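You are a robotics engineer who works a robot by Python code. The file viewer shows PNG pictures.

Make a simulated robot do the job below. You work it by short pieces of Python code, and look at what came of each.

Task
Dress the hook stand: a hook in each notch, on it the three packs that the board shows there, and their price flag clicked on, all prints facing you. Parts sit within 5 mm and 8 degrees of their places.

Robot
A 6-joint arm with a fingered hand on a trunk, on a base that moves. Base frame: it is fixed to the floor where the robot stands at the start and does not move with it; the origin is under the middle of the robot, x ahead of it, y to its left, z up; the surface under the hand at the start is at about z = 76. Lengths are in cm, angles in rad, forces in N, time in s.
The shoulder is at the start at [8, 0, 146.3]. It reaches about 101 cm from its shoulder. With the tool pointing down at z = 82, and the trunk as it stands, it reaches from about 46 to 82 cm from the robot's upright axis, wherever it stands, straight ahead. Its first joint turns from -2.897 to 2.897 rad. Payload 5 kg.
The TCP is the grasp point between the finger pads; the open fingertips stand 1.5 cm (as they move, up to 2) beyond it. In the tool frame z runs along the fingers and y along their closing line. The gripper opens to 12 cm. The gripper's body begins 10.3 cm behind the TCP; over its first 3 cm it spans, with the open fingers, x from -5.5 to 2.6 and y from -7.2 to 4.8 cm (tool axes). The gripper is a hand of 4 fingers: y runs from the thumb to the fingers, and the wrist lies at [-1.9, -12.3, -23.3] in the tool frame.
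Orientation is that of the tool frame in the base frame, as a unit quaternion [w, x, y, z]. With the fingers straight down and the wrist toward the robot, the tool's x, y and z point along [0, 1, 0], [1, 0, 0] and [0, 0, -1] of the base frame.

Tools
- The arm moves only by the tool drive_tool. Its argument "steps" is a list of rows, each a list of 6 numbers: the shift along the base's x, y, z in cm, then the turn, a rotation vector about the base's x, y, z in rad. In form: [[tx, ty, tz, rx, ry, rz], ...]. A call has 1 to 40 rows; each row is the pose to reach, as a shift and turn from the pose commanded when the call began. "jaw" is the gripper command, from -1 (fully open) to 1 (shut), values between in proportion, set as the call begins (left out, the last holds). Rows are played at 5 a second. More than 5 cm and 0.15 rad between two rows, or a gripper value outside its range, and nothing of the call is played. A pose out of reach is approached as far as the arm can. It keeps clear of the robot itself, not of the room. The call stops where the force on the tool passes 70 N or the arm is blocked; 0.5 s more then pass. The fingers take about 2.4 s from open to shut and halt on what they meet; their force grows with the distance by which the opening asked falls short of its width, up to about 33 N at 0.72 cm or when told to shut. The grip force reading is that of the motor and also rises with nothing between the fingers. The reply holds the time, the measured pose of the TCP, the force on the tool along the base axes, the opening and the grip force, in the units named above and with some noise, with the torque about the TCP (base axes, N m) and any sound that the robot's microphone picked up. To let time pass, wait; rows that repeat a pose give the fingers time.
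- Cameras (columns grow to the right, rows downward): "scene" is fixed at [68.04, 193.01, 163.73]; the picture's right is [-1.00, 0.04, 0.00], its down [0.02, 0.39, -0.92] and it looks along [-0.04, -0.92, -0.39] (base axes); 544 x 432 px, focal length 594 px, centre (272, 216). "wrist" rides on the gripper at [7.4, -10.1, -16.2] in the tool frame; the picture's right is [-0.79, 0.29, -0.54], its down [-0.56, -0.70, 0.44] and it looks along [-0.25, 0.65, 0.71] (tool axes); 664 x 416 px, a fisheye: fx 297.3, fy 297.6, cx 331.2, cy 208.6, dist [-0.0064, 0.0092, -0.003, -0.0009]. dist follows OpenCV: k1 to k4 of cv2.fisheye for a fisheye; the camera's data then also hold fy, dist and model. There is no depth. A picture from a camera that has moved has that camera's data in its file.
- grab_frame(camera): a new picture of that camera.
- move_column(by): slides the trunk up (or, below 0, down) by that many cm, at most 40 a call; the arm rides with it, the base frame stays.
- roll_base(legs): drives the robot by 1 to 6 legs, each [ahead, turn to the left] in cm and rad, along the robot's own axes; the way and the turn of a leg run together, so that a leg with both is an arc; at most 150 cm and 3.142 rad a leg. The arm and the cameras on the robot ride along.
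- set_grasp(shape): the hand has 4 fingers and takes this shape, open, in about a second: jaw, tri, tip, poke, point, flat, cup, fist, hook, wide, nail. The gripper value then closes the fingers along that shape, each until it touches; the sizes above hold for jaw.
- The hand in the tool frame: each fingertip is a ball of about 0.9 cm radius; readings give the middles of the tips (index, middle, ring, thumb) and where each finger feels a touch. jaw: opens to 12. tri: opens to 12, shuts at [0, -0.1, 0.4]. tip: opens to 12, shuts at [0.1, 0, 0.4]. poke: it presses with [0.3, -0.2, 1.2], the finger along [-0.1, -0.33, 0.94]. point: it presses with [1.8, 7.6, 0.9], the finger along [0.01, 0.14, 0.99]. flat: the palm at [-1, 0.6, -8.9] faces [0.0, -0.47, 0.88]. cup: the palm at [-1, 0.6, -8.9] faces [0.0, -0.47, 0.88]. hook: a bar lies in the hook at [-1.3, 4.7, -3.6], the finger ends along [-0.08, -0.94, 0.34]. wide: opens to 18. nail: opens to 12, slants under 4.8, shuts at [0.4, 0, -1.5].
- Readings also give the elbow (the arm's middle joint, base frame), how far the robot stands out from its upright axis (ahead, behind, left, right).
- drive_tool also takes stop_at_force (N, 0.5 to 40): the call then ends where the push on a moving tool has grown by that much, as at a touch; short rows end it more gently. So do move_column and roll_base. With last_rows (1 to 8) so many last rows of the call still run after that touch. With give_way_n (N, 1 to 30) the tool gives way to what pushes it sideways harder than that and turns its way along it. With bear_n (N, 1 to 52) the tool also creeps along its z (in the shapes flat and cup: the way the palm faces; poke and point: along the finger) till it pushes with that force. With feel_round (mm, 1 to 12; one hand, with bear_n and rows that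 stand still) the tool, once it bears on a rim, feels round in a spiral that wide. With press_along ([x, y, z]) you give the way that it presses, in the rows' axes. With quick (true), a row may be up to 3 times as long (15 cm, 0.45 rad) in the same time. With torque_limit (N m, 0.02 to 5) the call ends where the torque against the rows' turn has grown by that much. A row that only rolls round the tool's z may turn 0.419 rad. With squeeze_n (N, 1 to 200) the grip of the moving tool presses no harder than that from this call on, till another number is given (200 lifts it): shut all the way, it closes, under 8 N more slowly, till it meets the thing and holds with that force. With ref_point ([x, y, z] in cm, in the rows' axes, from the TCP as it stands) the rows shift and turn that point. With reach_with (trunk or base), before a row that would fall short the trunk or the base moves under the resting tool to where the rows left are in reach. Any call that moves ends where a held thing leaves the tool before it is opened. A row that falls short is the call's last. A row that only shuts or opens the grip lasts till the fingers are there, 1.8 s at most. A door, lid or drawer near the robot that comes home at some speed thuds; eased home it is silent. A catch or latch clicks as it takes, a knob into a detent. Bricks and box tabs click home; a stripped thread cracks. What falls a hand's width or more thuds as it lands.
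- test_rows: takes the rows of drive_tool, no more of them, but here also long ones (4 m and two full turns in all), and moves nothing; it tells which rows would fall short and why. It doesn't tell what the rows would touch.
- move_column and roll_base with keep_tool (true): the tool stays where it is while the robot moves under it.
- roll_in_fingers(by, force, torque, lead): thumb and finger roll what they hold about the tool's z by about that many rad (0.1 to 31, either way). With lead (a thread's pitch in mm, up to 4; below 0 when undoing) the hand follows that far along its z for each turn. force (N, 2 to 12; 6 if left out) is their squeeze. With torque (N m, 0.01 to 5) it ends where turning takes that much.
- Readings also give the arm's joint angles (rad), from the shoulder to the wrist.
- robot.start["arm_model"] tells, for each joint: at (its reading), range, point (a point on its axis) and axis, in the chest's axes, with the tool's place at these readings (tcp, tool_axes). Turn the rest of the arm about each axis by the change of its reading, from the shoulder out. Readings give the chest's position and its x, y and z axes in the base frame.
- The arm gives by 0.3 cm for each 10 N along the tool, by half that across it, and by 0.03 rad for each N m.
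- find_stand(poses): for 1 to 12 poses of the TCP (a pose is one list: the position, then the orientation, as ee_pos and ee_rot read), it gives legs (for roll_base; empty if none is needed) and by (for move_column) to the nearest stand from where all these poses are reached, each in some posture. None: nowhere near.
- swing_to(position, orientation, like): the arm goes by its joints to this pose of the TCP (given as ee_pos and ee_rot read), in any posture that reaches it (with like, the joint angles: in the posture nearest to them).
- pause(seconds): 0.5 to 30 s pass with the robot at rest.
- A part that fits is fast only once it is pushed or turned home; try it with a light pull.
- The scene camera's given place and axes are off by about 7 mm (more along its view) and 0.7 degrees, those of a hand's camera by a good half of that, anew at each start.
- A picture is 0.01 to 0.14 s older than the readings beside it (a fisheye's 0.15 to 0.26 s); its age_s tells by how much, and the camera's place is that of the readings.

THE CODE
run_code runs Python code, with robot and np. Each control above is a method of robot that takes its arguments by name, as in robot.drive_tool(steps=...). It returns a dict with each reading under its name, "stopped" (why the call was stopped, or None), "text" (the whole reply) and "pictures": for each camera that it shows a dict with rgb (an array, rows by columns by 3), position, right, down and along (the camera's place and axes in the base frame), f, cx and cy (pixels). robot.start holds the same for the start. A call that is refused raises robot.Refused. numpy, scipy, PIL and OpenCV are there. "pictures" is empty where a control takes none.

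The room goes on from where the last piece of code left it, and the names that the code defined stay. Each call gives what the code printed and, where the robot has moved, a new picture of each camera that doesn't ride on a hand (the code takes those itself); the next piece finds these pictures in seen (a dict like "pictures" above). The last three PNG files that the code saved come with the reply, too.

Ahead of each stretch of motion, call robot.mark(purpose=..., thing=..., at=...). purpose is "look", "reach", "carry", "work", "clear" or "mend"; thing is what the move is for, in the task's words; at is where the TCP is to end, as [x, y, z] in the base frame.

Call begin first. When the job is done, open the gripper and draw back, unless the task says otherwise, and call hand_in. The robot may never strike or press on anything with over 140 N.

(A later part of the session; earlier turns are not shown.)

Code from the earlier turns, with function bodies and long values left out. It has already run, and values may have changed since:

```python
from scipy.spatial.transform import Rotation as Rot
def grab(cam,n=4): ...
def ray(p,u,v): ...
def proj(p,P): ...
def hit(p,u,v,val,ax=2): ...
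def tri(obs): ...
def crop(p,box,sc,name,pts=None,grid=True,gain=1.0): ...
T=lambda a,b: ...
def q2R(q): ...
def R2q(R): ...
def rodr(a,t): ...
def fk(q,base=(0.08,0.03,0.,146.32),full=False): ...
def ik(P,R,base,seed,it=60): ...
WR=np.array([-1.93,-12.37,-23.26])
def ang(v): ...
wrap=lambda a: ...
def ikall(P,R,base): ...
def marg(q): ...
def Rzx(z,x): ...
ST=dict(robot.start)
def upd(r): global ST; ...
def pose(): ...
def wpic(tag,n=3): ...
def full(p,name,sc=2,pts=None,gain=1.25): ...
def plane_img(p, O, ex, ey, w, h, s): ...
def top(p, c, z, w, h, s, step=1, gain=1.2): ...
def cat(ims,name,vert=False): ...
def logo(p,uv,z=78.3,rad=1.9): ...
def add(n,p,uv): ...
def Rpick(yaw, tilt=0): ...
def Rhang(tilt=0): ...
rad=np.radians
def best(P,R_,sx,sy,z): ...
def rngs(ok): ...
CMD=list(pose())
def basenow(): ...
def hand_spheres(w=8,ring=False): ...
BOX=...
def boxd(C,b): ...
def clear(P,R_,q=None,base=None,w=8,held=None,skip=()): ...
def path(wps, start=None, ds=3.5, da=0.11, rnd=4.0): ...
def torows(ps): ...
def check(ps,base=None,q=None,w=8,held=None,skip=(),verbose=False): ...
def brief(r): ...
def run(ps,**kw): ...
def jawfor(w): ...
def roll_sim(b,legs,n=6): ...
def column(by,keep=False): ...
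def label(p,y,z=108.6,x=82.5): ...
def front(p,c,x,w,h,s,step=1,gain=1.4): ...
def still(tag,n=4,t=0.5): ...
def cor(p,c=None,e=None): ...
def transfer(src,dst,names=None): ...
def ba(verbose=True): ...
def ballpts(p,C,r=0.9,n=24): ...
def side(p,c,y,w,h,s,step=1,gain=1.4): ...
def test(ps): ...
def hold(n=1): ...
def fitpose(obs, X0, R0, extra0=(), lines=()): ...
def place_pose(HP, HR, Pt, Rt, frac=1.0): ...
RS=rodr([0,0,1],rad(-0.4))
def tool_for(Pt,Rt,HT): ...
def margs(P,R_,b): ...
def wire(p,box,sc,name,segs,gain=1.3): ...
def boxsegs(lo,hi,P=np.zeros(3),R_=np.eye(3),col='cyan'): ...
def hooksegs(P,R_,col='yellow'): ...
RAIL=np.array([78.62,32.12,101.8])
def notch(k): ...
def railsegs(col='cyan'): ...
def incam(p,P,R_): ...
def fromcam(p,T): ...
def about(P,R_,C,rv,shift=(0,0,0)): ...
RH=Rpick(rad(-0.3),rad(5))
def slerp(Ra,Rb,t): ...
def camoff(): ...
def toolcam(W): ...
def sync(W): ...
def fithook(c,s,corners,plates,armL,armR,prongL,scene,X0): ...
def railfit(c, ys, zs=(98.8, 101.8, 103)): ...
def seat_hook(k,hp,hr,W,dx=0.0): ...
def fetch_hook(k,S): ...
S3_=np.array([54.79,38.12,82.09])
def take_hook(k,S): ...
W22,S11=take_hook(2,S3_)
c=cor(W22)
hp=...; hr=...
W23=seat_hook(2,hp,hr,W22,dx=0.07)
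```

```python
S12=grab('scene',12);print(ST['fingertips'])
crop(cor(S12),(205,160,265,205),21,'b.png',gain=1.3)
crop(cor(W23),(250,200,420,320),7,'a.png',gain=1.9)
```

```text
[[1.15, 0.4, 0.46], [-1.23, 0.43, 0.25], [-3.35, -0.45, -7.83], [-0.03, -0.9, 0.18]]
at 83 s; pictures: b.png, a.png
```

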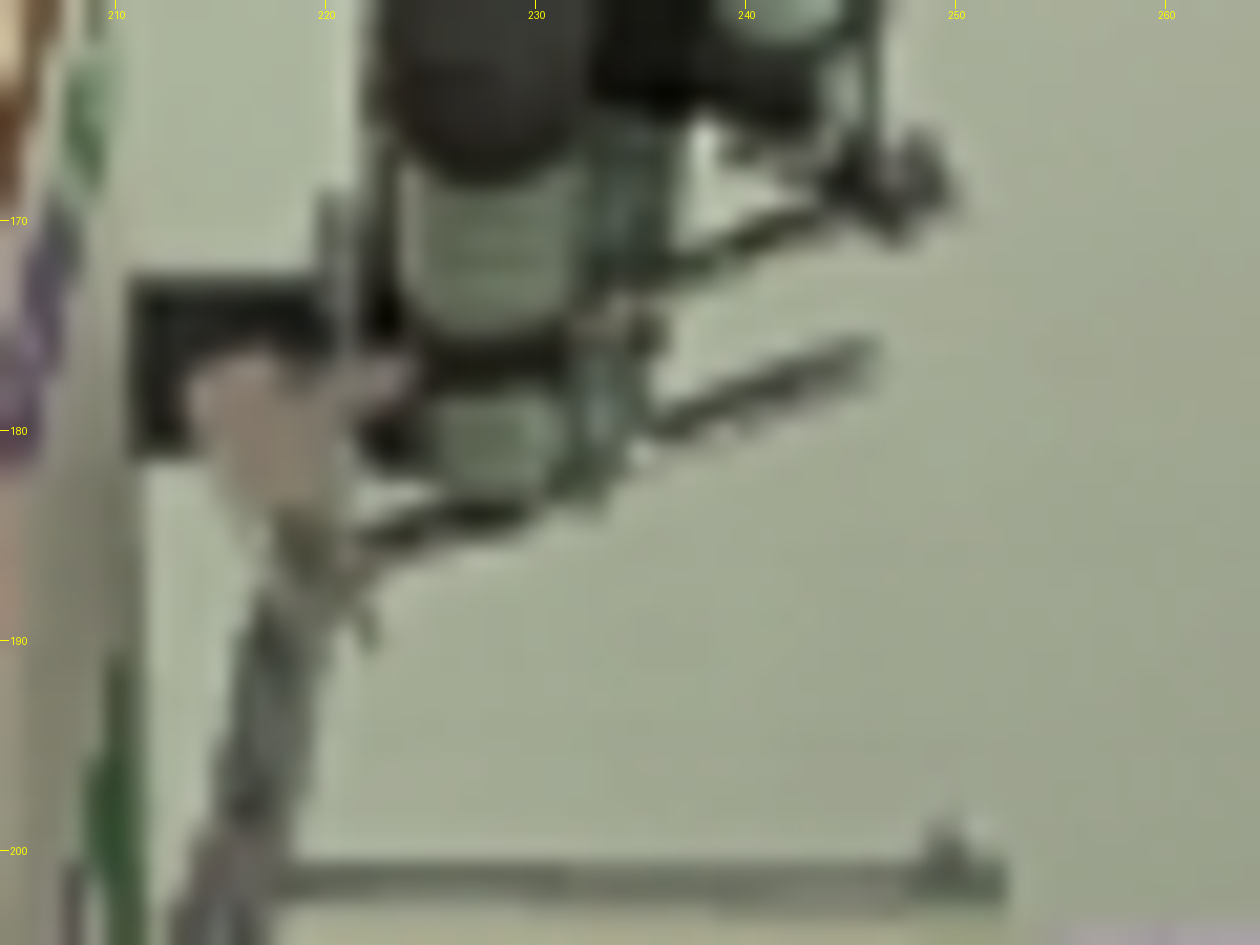

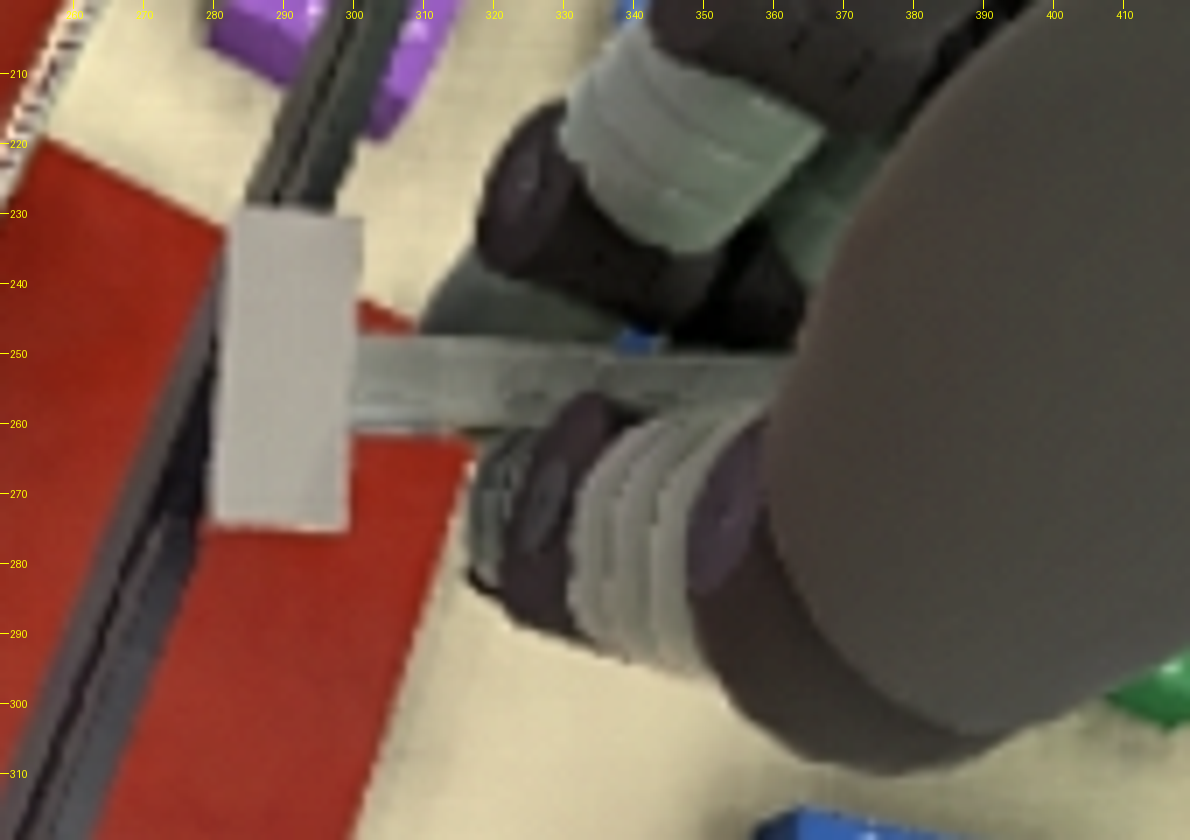

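```python
c=cor(W23);s=cor(S12)
obs=[(c,m,uv,.5) for m,uv in zip([(.65,-1.5,0),(-.65,-1.5,0),(-.65,1.5,0),(.65,1.5,0)],[(282.2,228.8),(301.3,230.5),(299.3,275.6),(279.2,274.4)])]
obs+=[(s,m,uv,.8) for m,uv in [((-9.7,0,.8),(248.3,166.3)),((-8.7,0,-3),(246,176.3)),((-.65,1.5,-3.68),(222.3,190.3)),((.65,-1.5,0),(213.7,177.3))]]
lines=[(c,((0,-.4,0),(-5,-.4,0)),u) for u in [(303,247.3),(360,249.8)]]+[(c,((0,.4,0),(-5,.4,0)),(310,261.5))]
hp,hr,_=fitpose(obs,[78.8,27,105.5],Rot.from_rotvec(np.radians([-25,18,15])).as_matrix(),(),lines)
wire(c,(250,200,420,320),7,'a.png',railsegs()+hooksegs(hp,hr),gain=1.7)
wire(s,(205,160,265,205),21,'b.png',railsegs()+hooksegs(hp,hr),gain=1.3)
for m in [(.5,1.5,-2.92),(.5,-1.5,-2.92),(-.5,1.5,-3.68),(-.5,-1.5,-3.68)]: print(m,hp+hr@np.array(m))
sync(W23)
a=place_pose(hp,hr,notch(2)+[-2.5,0,4.5],RS);b_=place_pose(hp,hr,notch(2)+[0,0,4],RS);c_=place_pose(hp,hr,notch(2)+[0,0,.3],RS)
print(a,a[1]@WR);check(path([(CMD[0]+[-1,0,1.5],CMD[1]),a,b_,c_]),w=1,skip=('rail',),verbose=True)
```

```text
pos [ 78.69  28.13 105.18] rot deg [-28.3  10.1  20.4] extra [] sd [0.03 0.07 0.13 0.06 0.03 0.03] 
res [-0.4  0.7  0.6  0.1 -0.5  0.5  0.3  0.8 -0.9  0.4 -0.3 -0.2  0.6  0.  -0.2 -0.5 -0.1 -1.   3.3]
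(0.5, 1.5, -2.92) [ 78.357  28.066 101.882]
(0.5, -1.5, -2.92) [ 79.484  25.606 103.177]
(-0.5, 1.5, -3.68) [ 77.373  27.401 101.473]
(-0.5, -1.5, -3.68) [ 78.5    24.94  102.768]
sync [ 0.13  0.06 -0.14] [-0.    -0.002 -0.001]
(array([ 72.944,  27.771, 105.515]), array([[ 0.862, -0.359,  0.358],
       [-0.486, -0.785,  0.383],
       [ 0.143, -0.504, -0.852]])) [-5.535  1.752 25.769]
0 [ 74.8  27.3 106. ] [ 0.82  0.34  0.    1.65 -0.66 -1.84  1.43] (5.7, 'board', 'fing')
1 [ 74.4  27.4 106.2] [ 0.85  0.34  0.    1.68 -0.6  -1.88  1.47] (6.2, 'board', 'fing')
2 [ 74.   27.4 106.2] [ 0.88  0.33  0.    1.71 -0.53 -1.91  1.51] (6.6, 'board', 'tip')
3 [ 73.8  27.5 106.1] [ 0.91  0.33  0.    1.72 -0.45 -1.93  1.57] (6.9, 'board', 'tip')
4 [ 73.6  27.6 105.9] [ 0.94  0.33  0.    1.74 -0.37 -1.94  1.63] (7.0, 'hook2', 'tip')
5 [ 73.3  27.7 105.8] [ 0.98  0.32  0.    1.75 -0.29 -1.96  1.69] (7.0, 'hook2', 'tip')
6 [ 73.6  27.7 105.5] [ 1.01  0.32  0.    1.75 -0.22 -1.95  1.74] (6.9, 'hook2', 'tip')
7 [ 74.3  27.8 104.5] [ 1.02  0.32  0.    1.71 -0.17 -1.92  1.78] (6.4, 'board', 'tip')
8 [ 75.4  27.8 102.9] [ 1.02  0.34  0.    1.64 -0.15 -1.87  1.81] (5.2, 'board', 'tip')
9 [ 75.4  27.8 101.3] [ 1.02  0.33  0.    1.61 -0.15 -1.82  1.81] (5.2, 'board', 'tip')
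10 rows; margin (0.05, 'j', 5, 'row', 5) clear (5.2, 'board', 'tip', 8) maxstep 0.08 q [ 1.02  0.33  0.    1.61 -0.15 -1.82  1.81]
at 83 s; pictures: a.png, b.png
```

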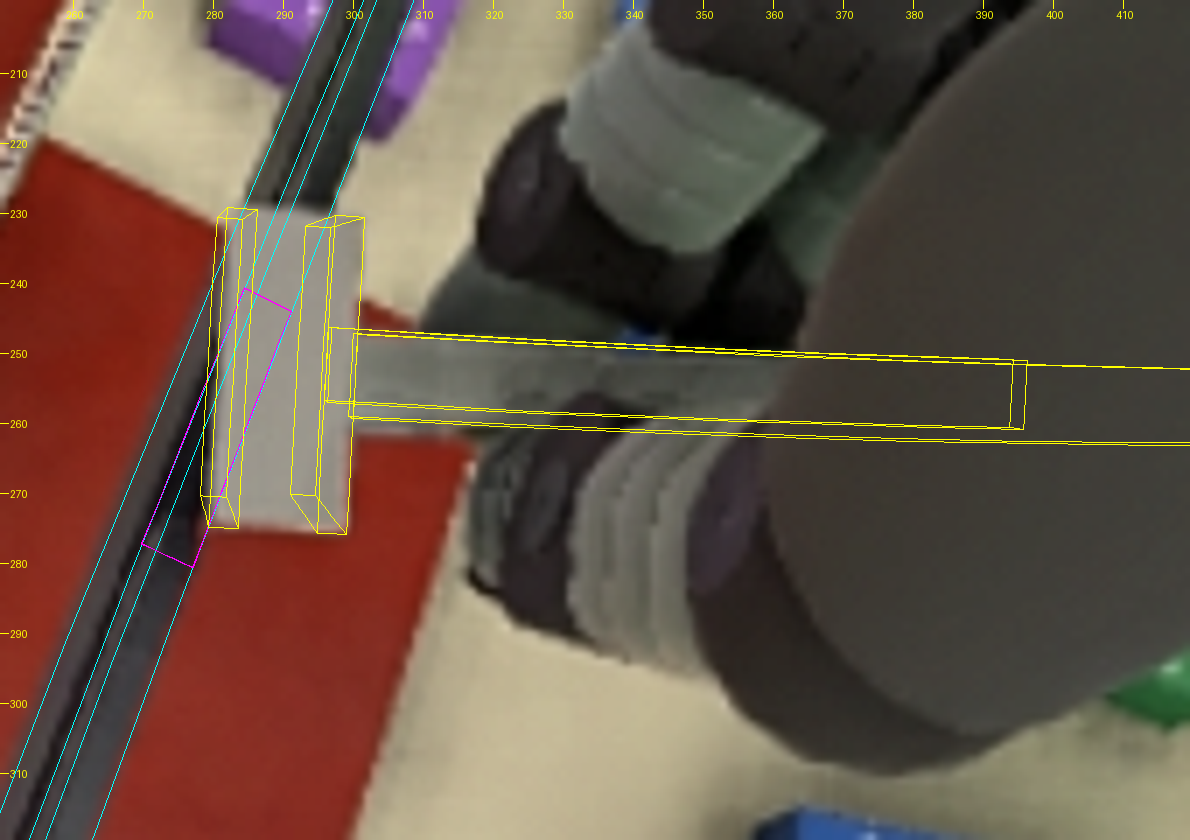

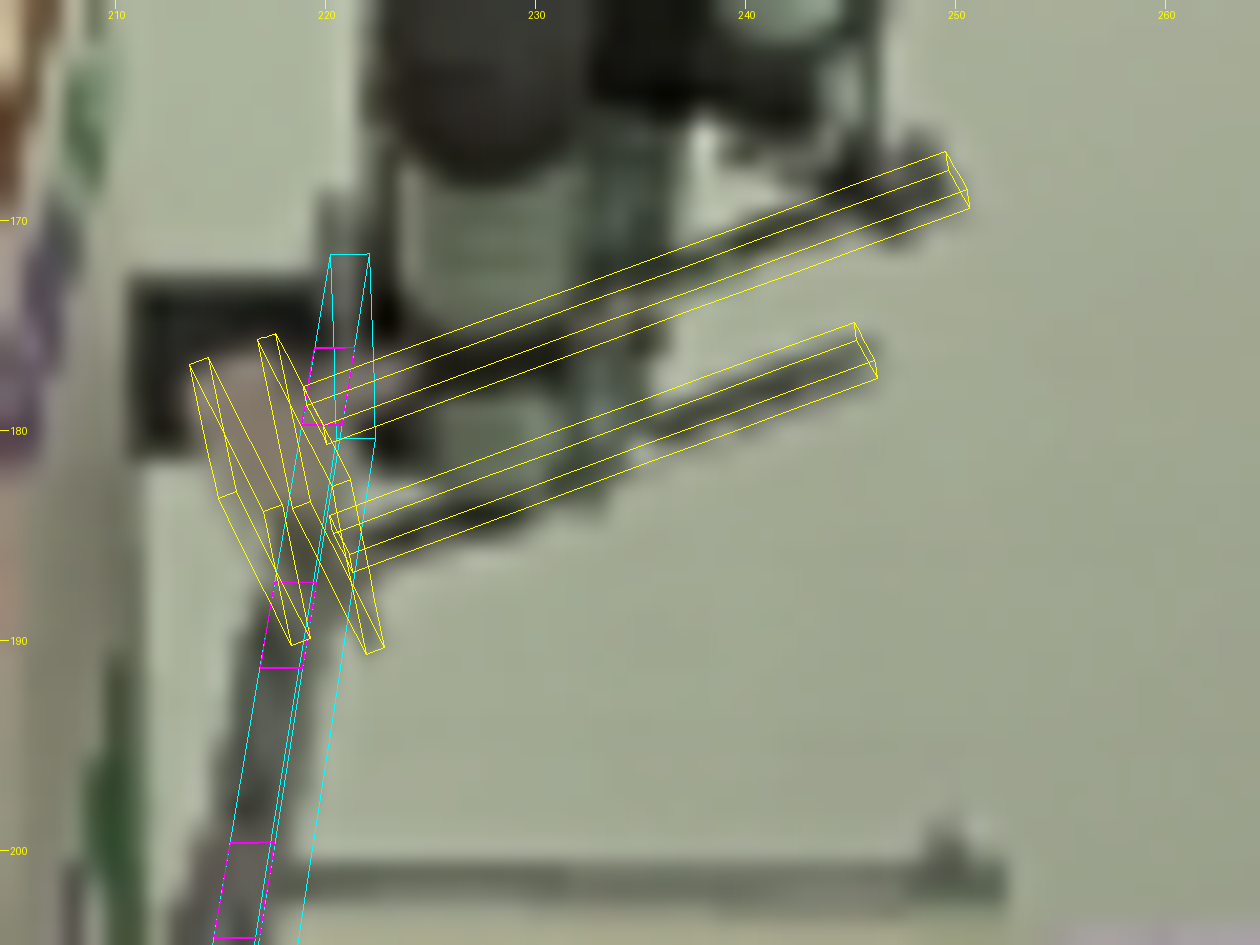

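```python
HC=incam(c,hp,hr)
a=place_pose(hp,hr,notch(2)+[-2.0,0,4.6],RS)
robot.mark(purpose='mend',thing='hook 3',at=a[0].tolist())
ps=path([(CMD[0]+[-.3,0,1.6],CMD[1]),a],ds=1.2,da=0.09,rnd=.5);check(ps,w=1,skip=('rail',));run(ps)
W24=still('hook3 lev',8);S13=grab('scene',10);print(ST['fingertips'],ST.get('touch'))
h2,r2=fromcam(cor(W24),HC)
wire(cor(W24),(240,190,380,310),9,'a.png',railsegs()+hooksegs(h2,r2),gain=1.6)
wire(cor(S13),(205,160,270,205),19,'b.png',hooksegs(h2,r2),gain=1.3)
```

```text
10 rows; margin (0.05, 'j', 5, 'row', 9) clear (5.0, 'board', 'fing', 0) maxstep 0.07 q [ 1.03  0.31  0.    1.76 -0.16 -1.96  1.78]
ee_pos=[73.29, 27.65, 105.66] force=[-0.7, -0.5, -1.0] torque=[0.01, -0.01, -0.04] grip_width=0.01 gripper_force=8.7  {'touch': [[0.9, 0.08, -0.48], None, None, [0.1, -0.33, -0.37]], "joints allow a turn about the tool's z of": [0.0, -3.665]}
  err [-0.15 -0.12  0.04] [-0.001 -0.001  0.004]
hook3 lev pos [73.3, 27.66, 105.65] F [-1.0, 0.1, -0.7] T [0.0, -0.03, 0.02] w 0.01
[[1.15, 0.4, 0.46], [-1.23, 0.43, 0.25], [-3.35, -0.45, -7.83], [-0.06, -0.78, 0.24]] [[0.92, 0.13, -0.44], None, None, [0.1, -0.32, -0.2]]
at 86 s; pictures: scene, a.png, b.png
```

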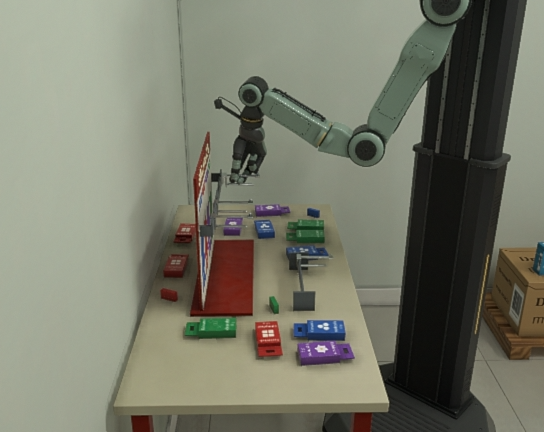

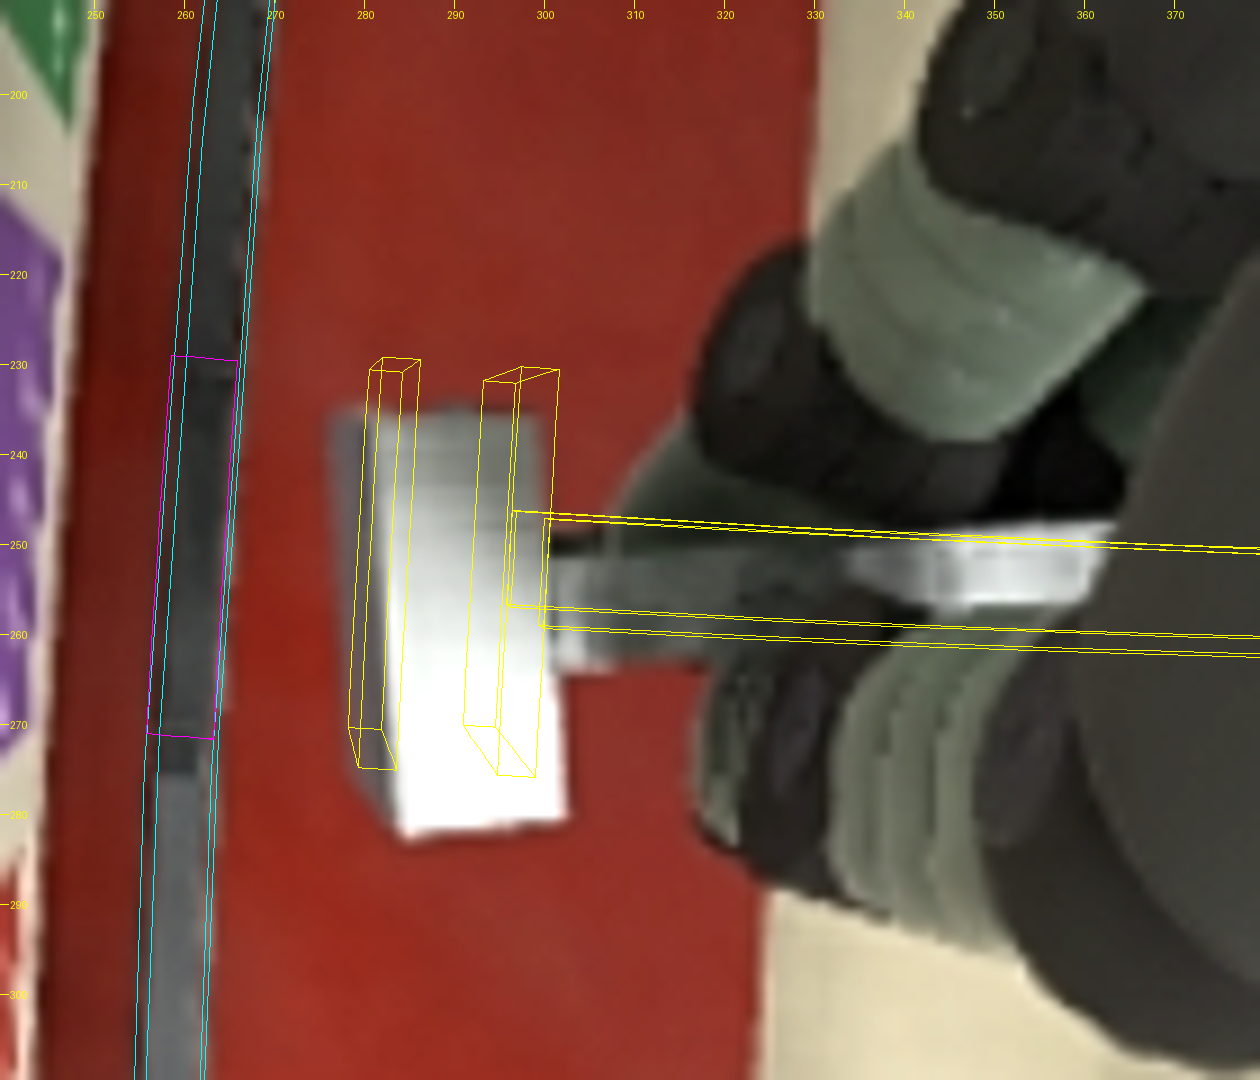

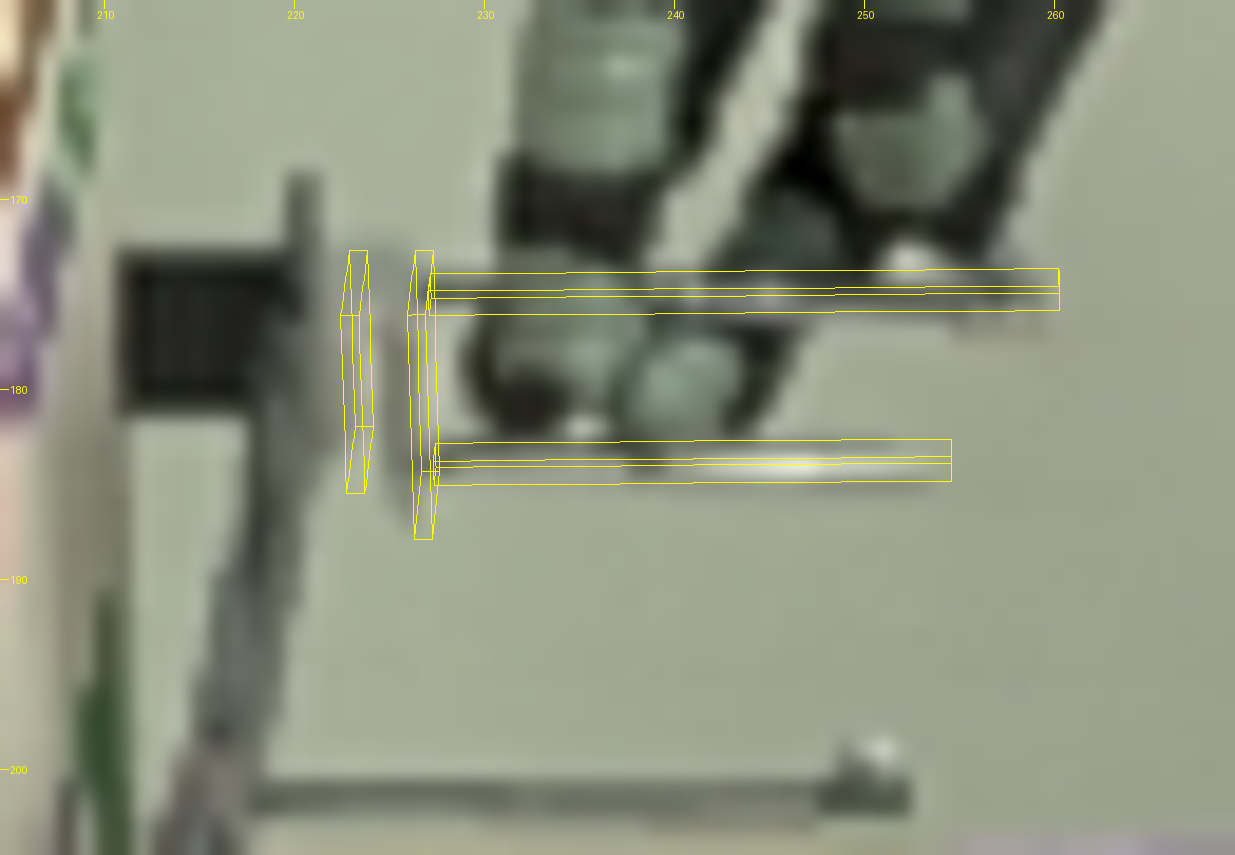

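```python
c=cor(W24);s=cor(S13)
obs=[(c,m,uv,.5) for m,uv in zip([(.65,-1.5,0),(-.65,-1.5,0),(-.65,1.5,0),(.65,1.5,0),(.65,-1.5,-2.92),(.65,1.5,-2.92)],[(281.7,235.7),(299.3,235.3),(302.5,280.3),(283.9,282.7),(275.7,234.7),(278.7,276)])]
obs+=[(s,m,uv,.8) for m,uv in [((-10.4,1,-.15),(259.7,176.7)),((-8.7,0,-3),(254,184.3)),((-.65,1.5,-3.68),(226.3,187.3))]]
lines=[(c,((0,-.4,0),(-5,-.4,0)),u) for u in [(303,251.7),(360,247.7)]]+[(c,((0,.4,0),(-5,.4,0)),(305,264.3)),(s,((0,0,-3),(-5,0,-3)),(230,183.8))]
hp,hr,_=fitpose(obs,h2,r2,(),lines)
print(railfit(c,[21,23,24.5]),railfit(c,[27],(98.8,101.8)))
print(hit(c,260,275.5,103),hit(c,262,226,103))
wire(c,(245,200,345,300),12,'a.png',railsegs()+hooksegs(hp,hr),gain=1.9)
sync(W24)
a=place_pose(hp,hr,notch(2)+[-.6,0,4.5],RS);c_=place_pose(hp,hr,notch(2)+[0,0,.3],RS);check(path([a,c_]),w=1,skip=('rail',),verbose=True)
```

```text
pos [ 76.4   27.44 106.66] rot deg [-2.  -4.9  6.8] extra [] sd [0.02 0.01 0.09 0.01 0.01 0.01] 
res [-2.2  0.9  2.3 -0.4  1.1  0.7 -1.  -0.9  0.4  1.2 -0.8 -0.9  1.1  0.2 -0.4  0.   0.9  0.4 -0.3  0.3  0.8  0.4]
[(21, np.float64(-0.04), np.float64(0.84)), (23, np.float64(-0.03), np.float64(0.84)), (24.5, np.float64(-0.02), np.float64(0.84))] [(27, np.float64(-0.02), np.float64(0.89))]
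[ 78.505  29.093 103.   ] [ 78.573  25.292 103.   ]
sync [-0.1  -0.16  0.01] [-0.001  0.001  0.007]
0 [ 73.8  27.7 105.6] [ 1.03  0.34  0.    1.72 -0.16 -1.98  1.81] (6.8, 'board', 'tip')
1 [ 74.6  27.7 104.5] [ 1.02  0.37  0.    1.64 -0.16 -1.98  1.87] (6.0, 'board', 'tip')
2 [ 75.3  27.8 102.9] [ 1.02  0.39  0.    1.56 -0.15 -1.96  1.92] (5.2, 'board', 'tip')
3 [ 75.5  27.8 101.3] [ 1.02  0.39  0.    1.52 -0.15 -1.91  1.93] (5.0, 'board', 'tip')
4 rows; margin (0.02, 'j', 5, 'row', 0) clear (5.0, 'board', 'tip', 3) maxstep 0.08 q [ 1.02  0.39  0.    1.52 -0.15 -1.91  1.93]
at 86 s; pictures: a.png
```

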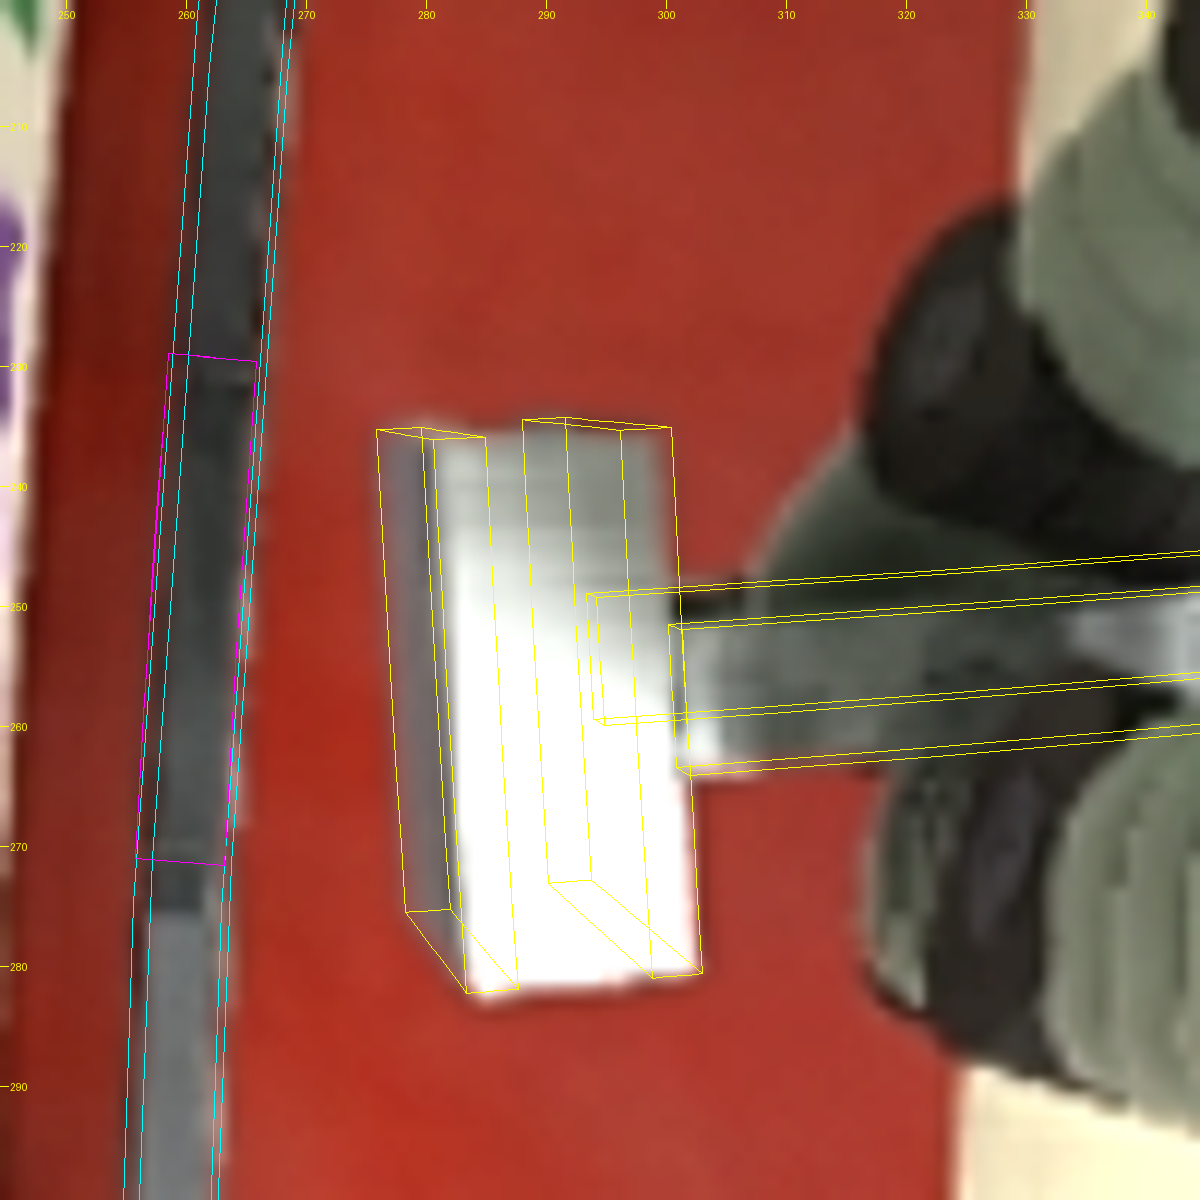

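```python
HC=incam(c,hp,hr)
a=place_pose(hp,hr,notch(2)+[-.6,0,4.4],RS);b_=place_pose(hp,hr,notch(2)+[-.1,0,3.9],RS)
robot.mark(purpose='carry',thing='hook 3',at=b_[0].tolist())
run(path([a,b_],ds=1,da=.06,rnd=.2))
W25=still('hook3 over',8);c=cor(W25);h2,r2=fromcam(c,HC);print(h2-notch(2),np.degrees(Rot.from_matrix(r2).as_rotvec()),ST.get('touch'),ST['joint angles'])
wire(c,(245,200,345,310),11,'a.png',railsegs()+hooksegs(h2,r2),gain=1.7)
```

```text
ee_pos=[74.8, 27.91, 105.36] force=[0.6, 0.1, 0.2] torque=[-0.02, 0.0, -0.01] grip_width=0.01 gripper_force=8.7  {'touch': [[0.94, 0.06, -0.57], None, None, [0.09, -0.3, -0.27]], 'out of reach, approached as far as the arm can': 'row 4 (row 4: joint 5 at its end (1 is at the shoulder); short by 0.5 cm and 0.035 rad)', "joints allow a turn about the tool's z of": [0.0, -4.014]}
  err [-0.61  0.12  0.42] [-0.011 -0.022  0.024]
hook3 over pos [74.77, 27.89, 105.36] F [-0.1, 0.3, -0.9] T [0.0, 0.0, 0.0] w 0.01
[-0.709  0.127  4.335] [-0.565 -1.408  0.982] [[0.87, 0.1, -0.42], None, None, [0.22, -0.32, -0.2]] [1.023, 0.382, 0.0, 1.662, -0.159, -2.011, 1.88]
at 88 s; pictures: scene, a.png
```

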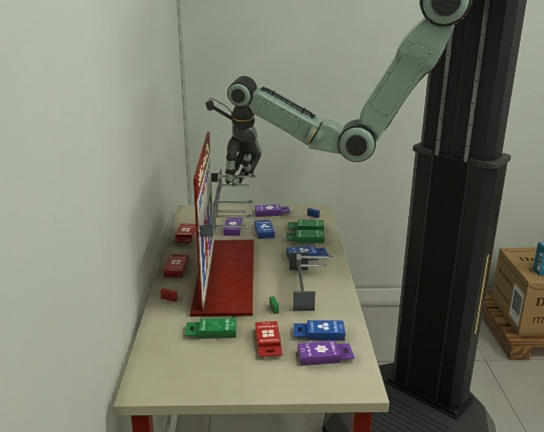

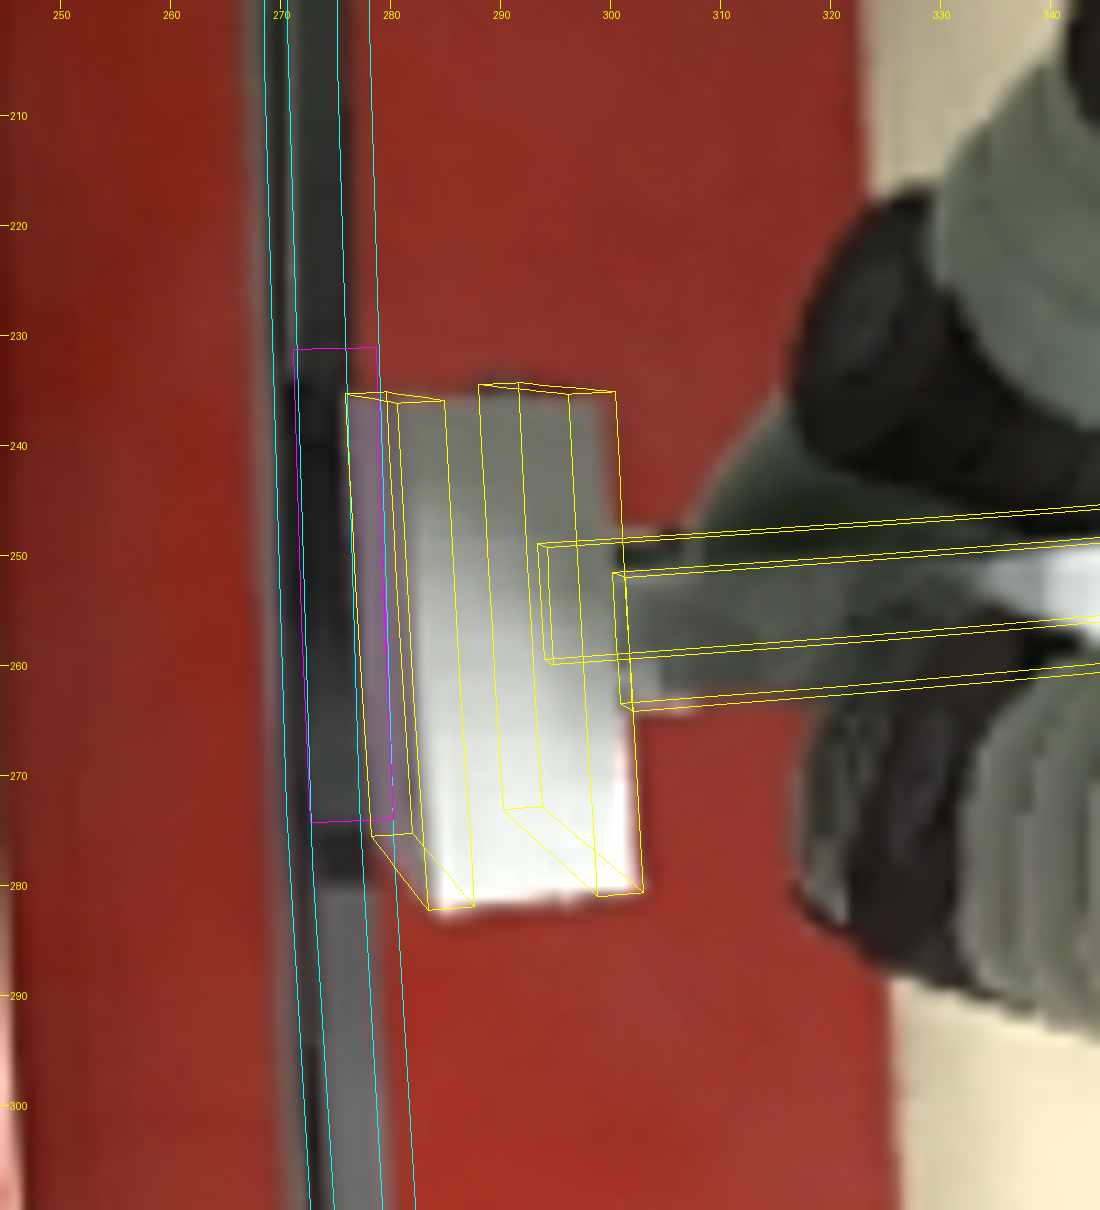

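```python
sync(W25);P0,R0=CMD
r=run([(P0+[.3,0,-.3],R0),(P0+[.5,0,-.95],R0)],stop_at_force=2.5)
W26=still('hook3 near',8);c=cor(W26);h2,r2=fromcam(c,HC);print(h2-notch(2),np.degrees(Rot.from_matrix(r2).as_rotvec()),ST.get('touch'),ST['joint angles'])
wire(c,(255,205,325,305),12,'a.png',railsegs()+hooksegs(h2,r2),gain=1.7)
crop(c,(255,205,325,305),12,'b.png',gain=2.2)
```

```text
sync [-0.6   0.04  0.35] [-0.01  -0.025  0.024]
ee_pos=[75.36, 27.78, 104.42] force=[0.1, 0.3, -1.4] torque=[0.0, 0.0, -0.04] grip_width=0.01 gripper_force=8.9  {'touch': [[1.01, 0.23, -0.66], None, None, [0.14, -0.44, -0.45]], "joints allow a turn about the tool's z of": [0.0, -4.014]}
  err [ 0.06 -0.05  0.08] [-0.002  0.     0.002]
hook3 near pos [75.35, 27.77, 104.4] F [-0.3, 0.1, -0.8] T [0.01, -0.03, -0.01] w 0.01
[-0.317  0.005  3.432] [-0.507 -1.571  0.997] [[0.97, 0.25, -0.65], None, None, [0.07, -0.45, -0.37]] [1.021, 0.386, 0.0, 1.627, -0.157, -1.979, 1.887]
at 89 s; pictures: scene, a.png, b.png
```

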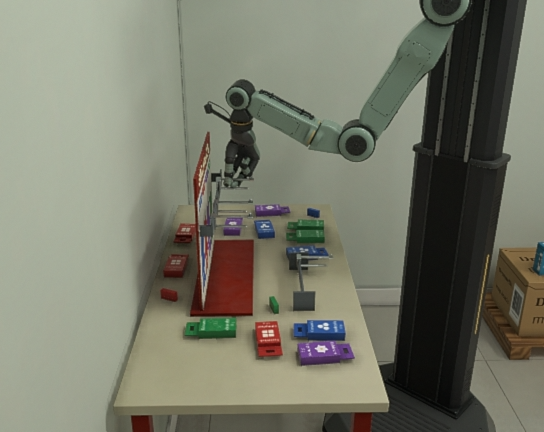

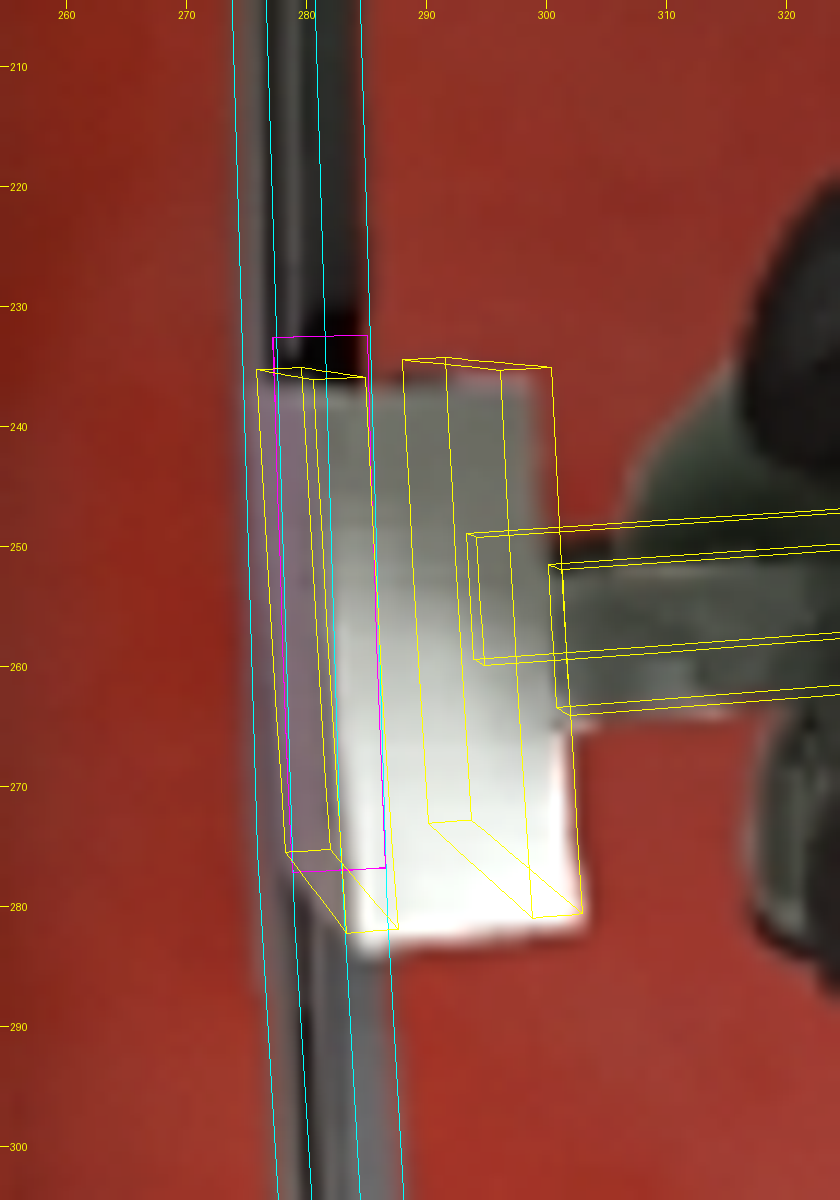

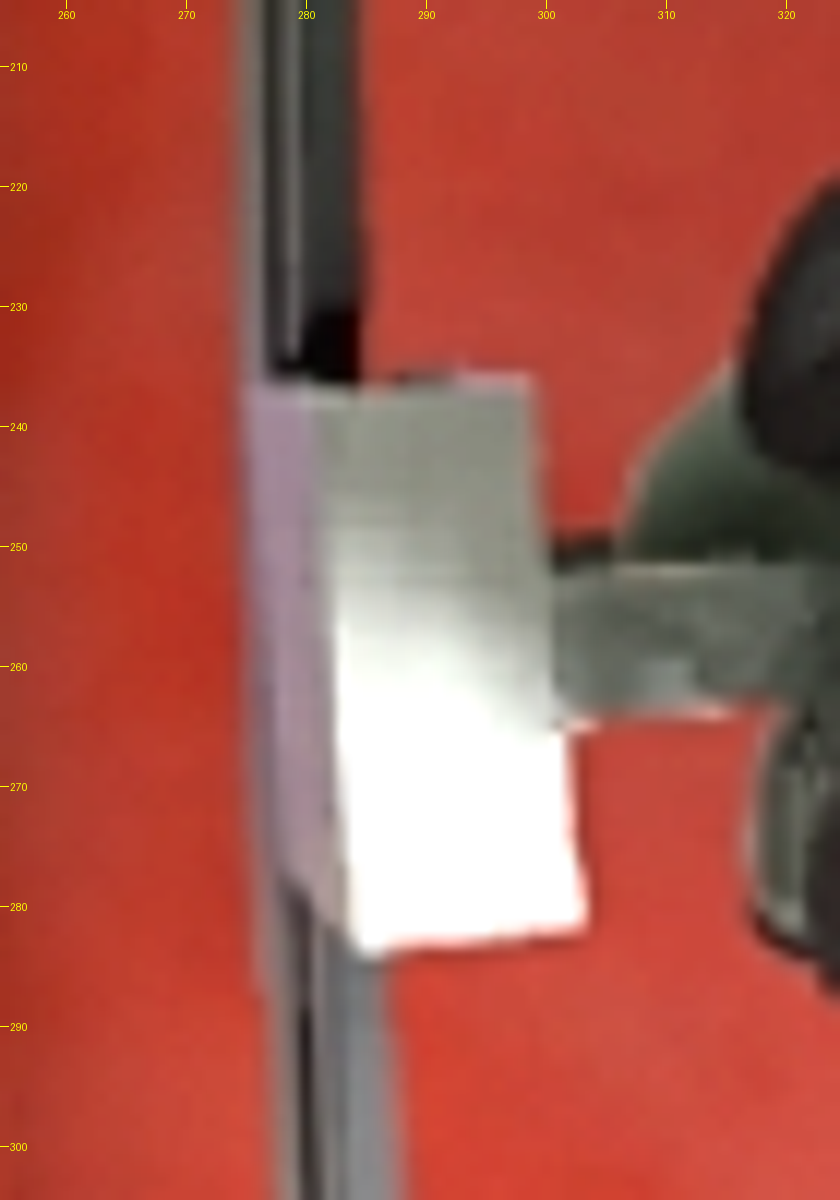

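```python
P0,R0=CMD
r=run([(P0+[.25,0,-.05],R0),(P0+[.25,0,-.6],R0),(P0+[.24,0,-1.2],R0)],stop_at_force=2.5)
W27=still('hook3 strad',8);c=cor(W27);h2,r2=fromcam(c,HC);print(h2-notch(2),np.degrees(Rot.from_matrix(r2).as_rotvec()),ST.get('touch'),ST['mean force'])
wire(c,(255,205,345,305),12,'a.png',railsegs()+hooksegs(h2,r2),gain=1.7)
```

```text
ee_pos=[75.57, 27.78, 104.15] force=[-0.6, 0.4, -0.7] torque=[-0.02, 0.0, 0.02] grip_width=0.01 gripper_force=8.7 STOP:stopped in row 3: the force on the tool changed by as much as was asked; the commanded pose now lies on the row's line, as far along as the tool got {'touch': [[0.97, 0.24, -0.6], None, None, [0.01, -0.38, -0.36]], "joints allow a turn about the tool's z of": [0.0, -4.014], 'stopped in row 3': "the force on the tool changed by as much as was asked; the commanded pose now lies on the row's line, as far along as the tool got"}
  off target [ 0.026 -0.05   1.005] [-0.002  0.     0.002]
hook3 strad pos [75.57, 27.78, 104.15] F [-1.2, 0.3, -0.2] T [0.03, 0.0, -0.02] w 0.01
[-0.011 -0.044  3.188] [-0.493 -1.414  1.078] [[0.92, 0.26, -0.48], None, [-4.69, 2.71, -3.92], [0.11, -0.32, -0.34]] [-0.35, -0.05, -1.19]
at 91 s; pictures: scene, a.png
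```

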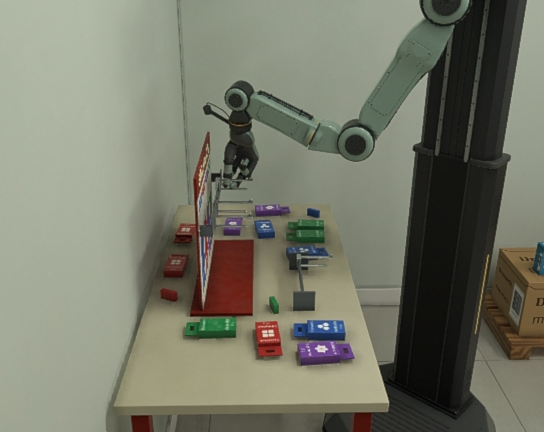

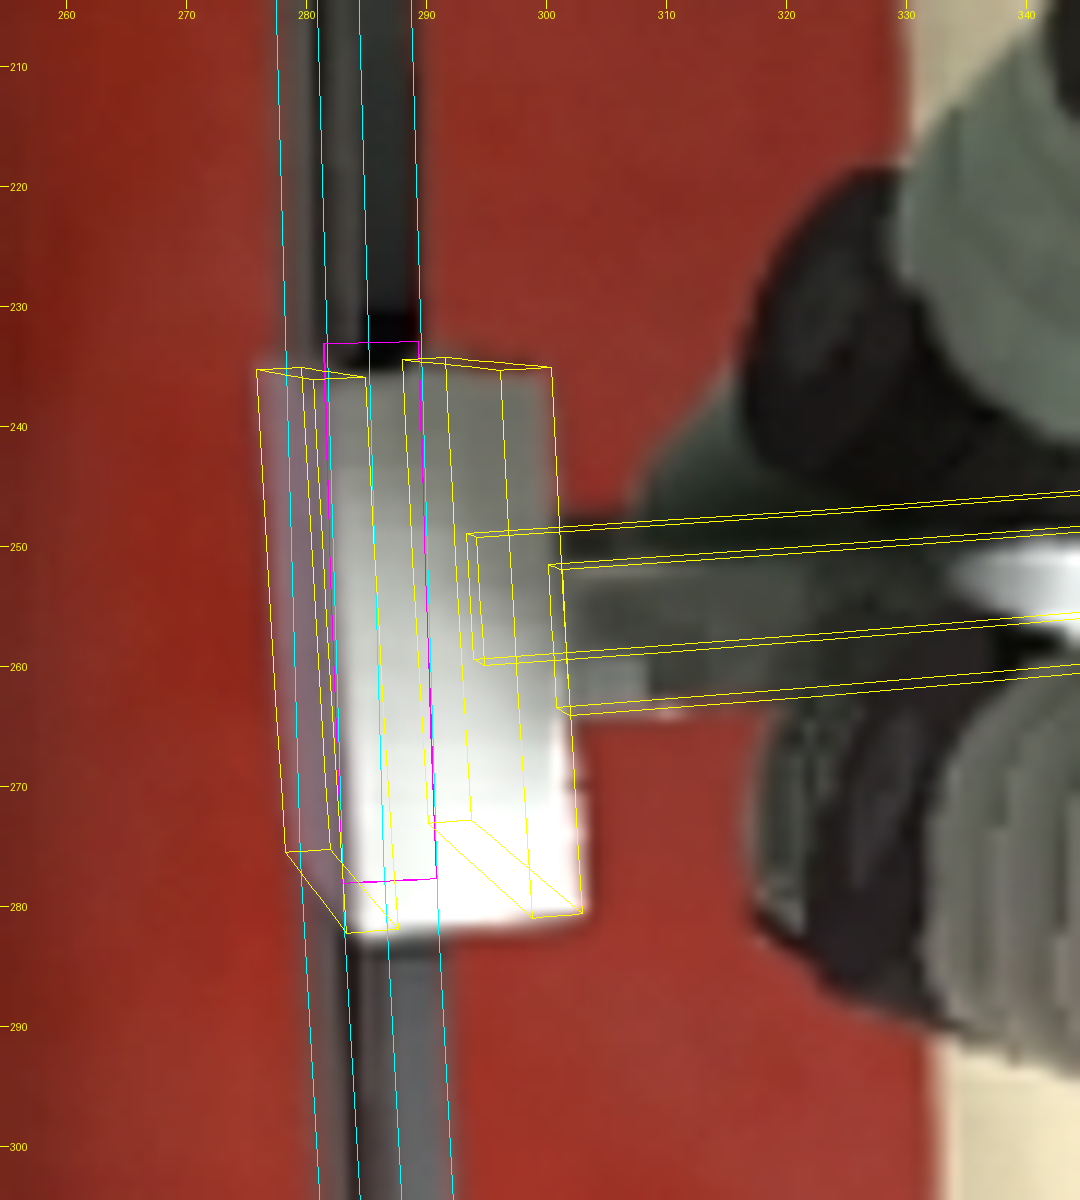

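```python
P0,R0=CMD
r=run([(P0+[-.07,.03,-.2],R0),(P0+[-.07,.03,-.7],R0),(P0+[-.07,.03,-1.3],R0)],stop_at_force=4)
W28=still('hook3 strad2',8);c=cor(W28);h2,r2=fromcam(c,HC);print(h2-notch(2),np.degrees(Rot.from_matrix(r2).as_rotvec()),ST.get('touch'),ST['mean force'])
wire(c,(255,205,345,305),12,'a.png',railsegs()+hooksegs(h2,r2),gain=1.7)
```

```text
ee_pos=[75.25, 27.64, 103.0] force=[0.6, -1.3, 0.8] torque=[0.01, -0.06, 0.0] grip_width=0.01 gripper_force=9.0  {'touch': [[0.92, 0.28, -0.08], None, None, [0.21, -0.37, -0.44]], "joints allow a turn about the tool's z of": [0.175, -4.189]}
  err [-0.25 -0.17  0.15] [-0.001 -0.002 -0.   ]
hook3 strad2 pos [75.23, 27.63, 102.98] F [1.2, -0.1, 1.5] T [0.02, -0.01, -0.01] w 0.01
[-0.287  0.015  1.875] [-0.467 -1.517  1.069] [[0.89, 0.38, 0.01], None, None, [0.22, -0.42, -0.38]] [1.13, -0.16, 1.0]
at 92 s; pictures: scene, a.png
```

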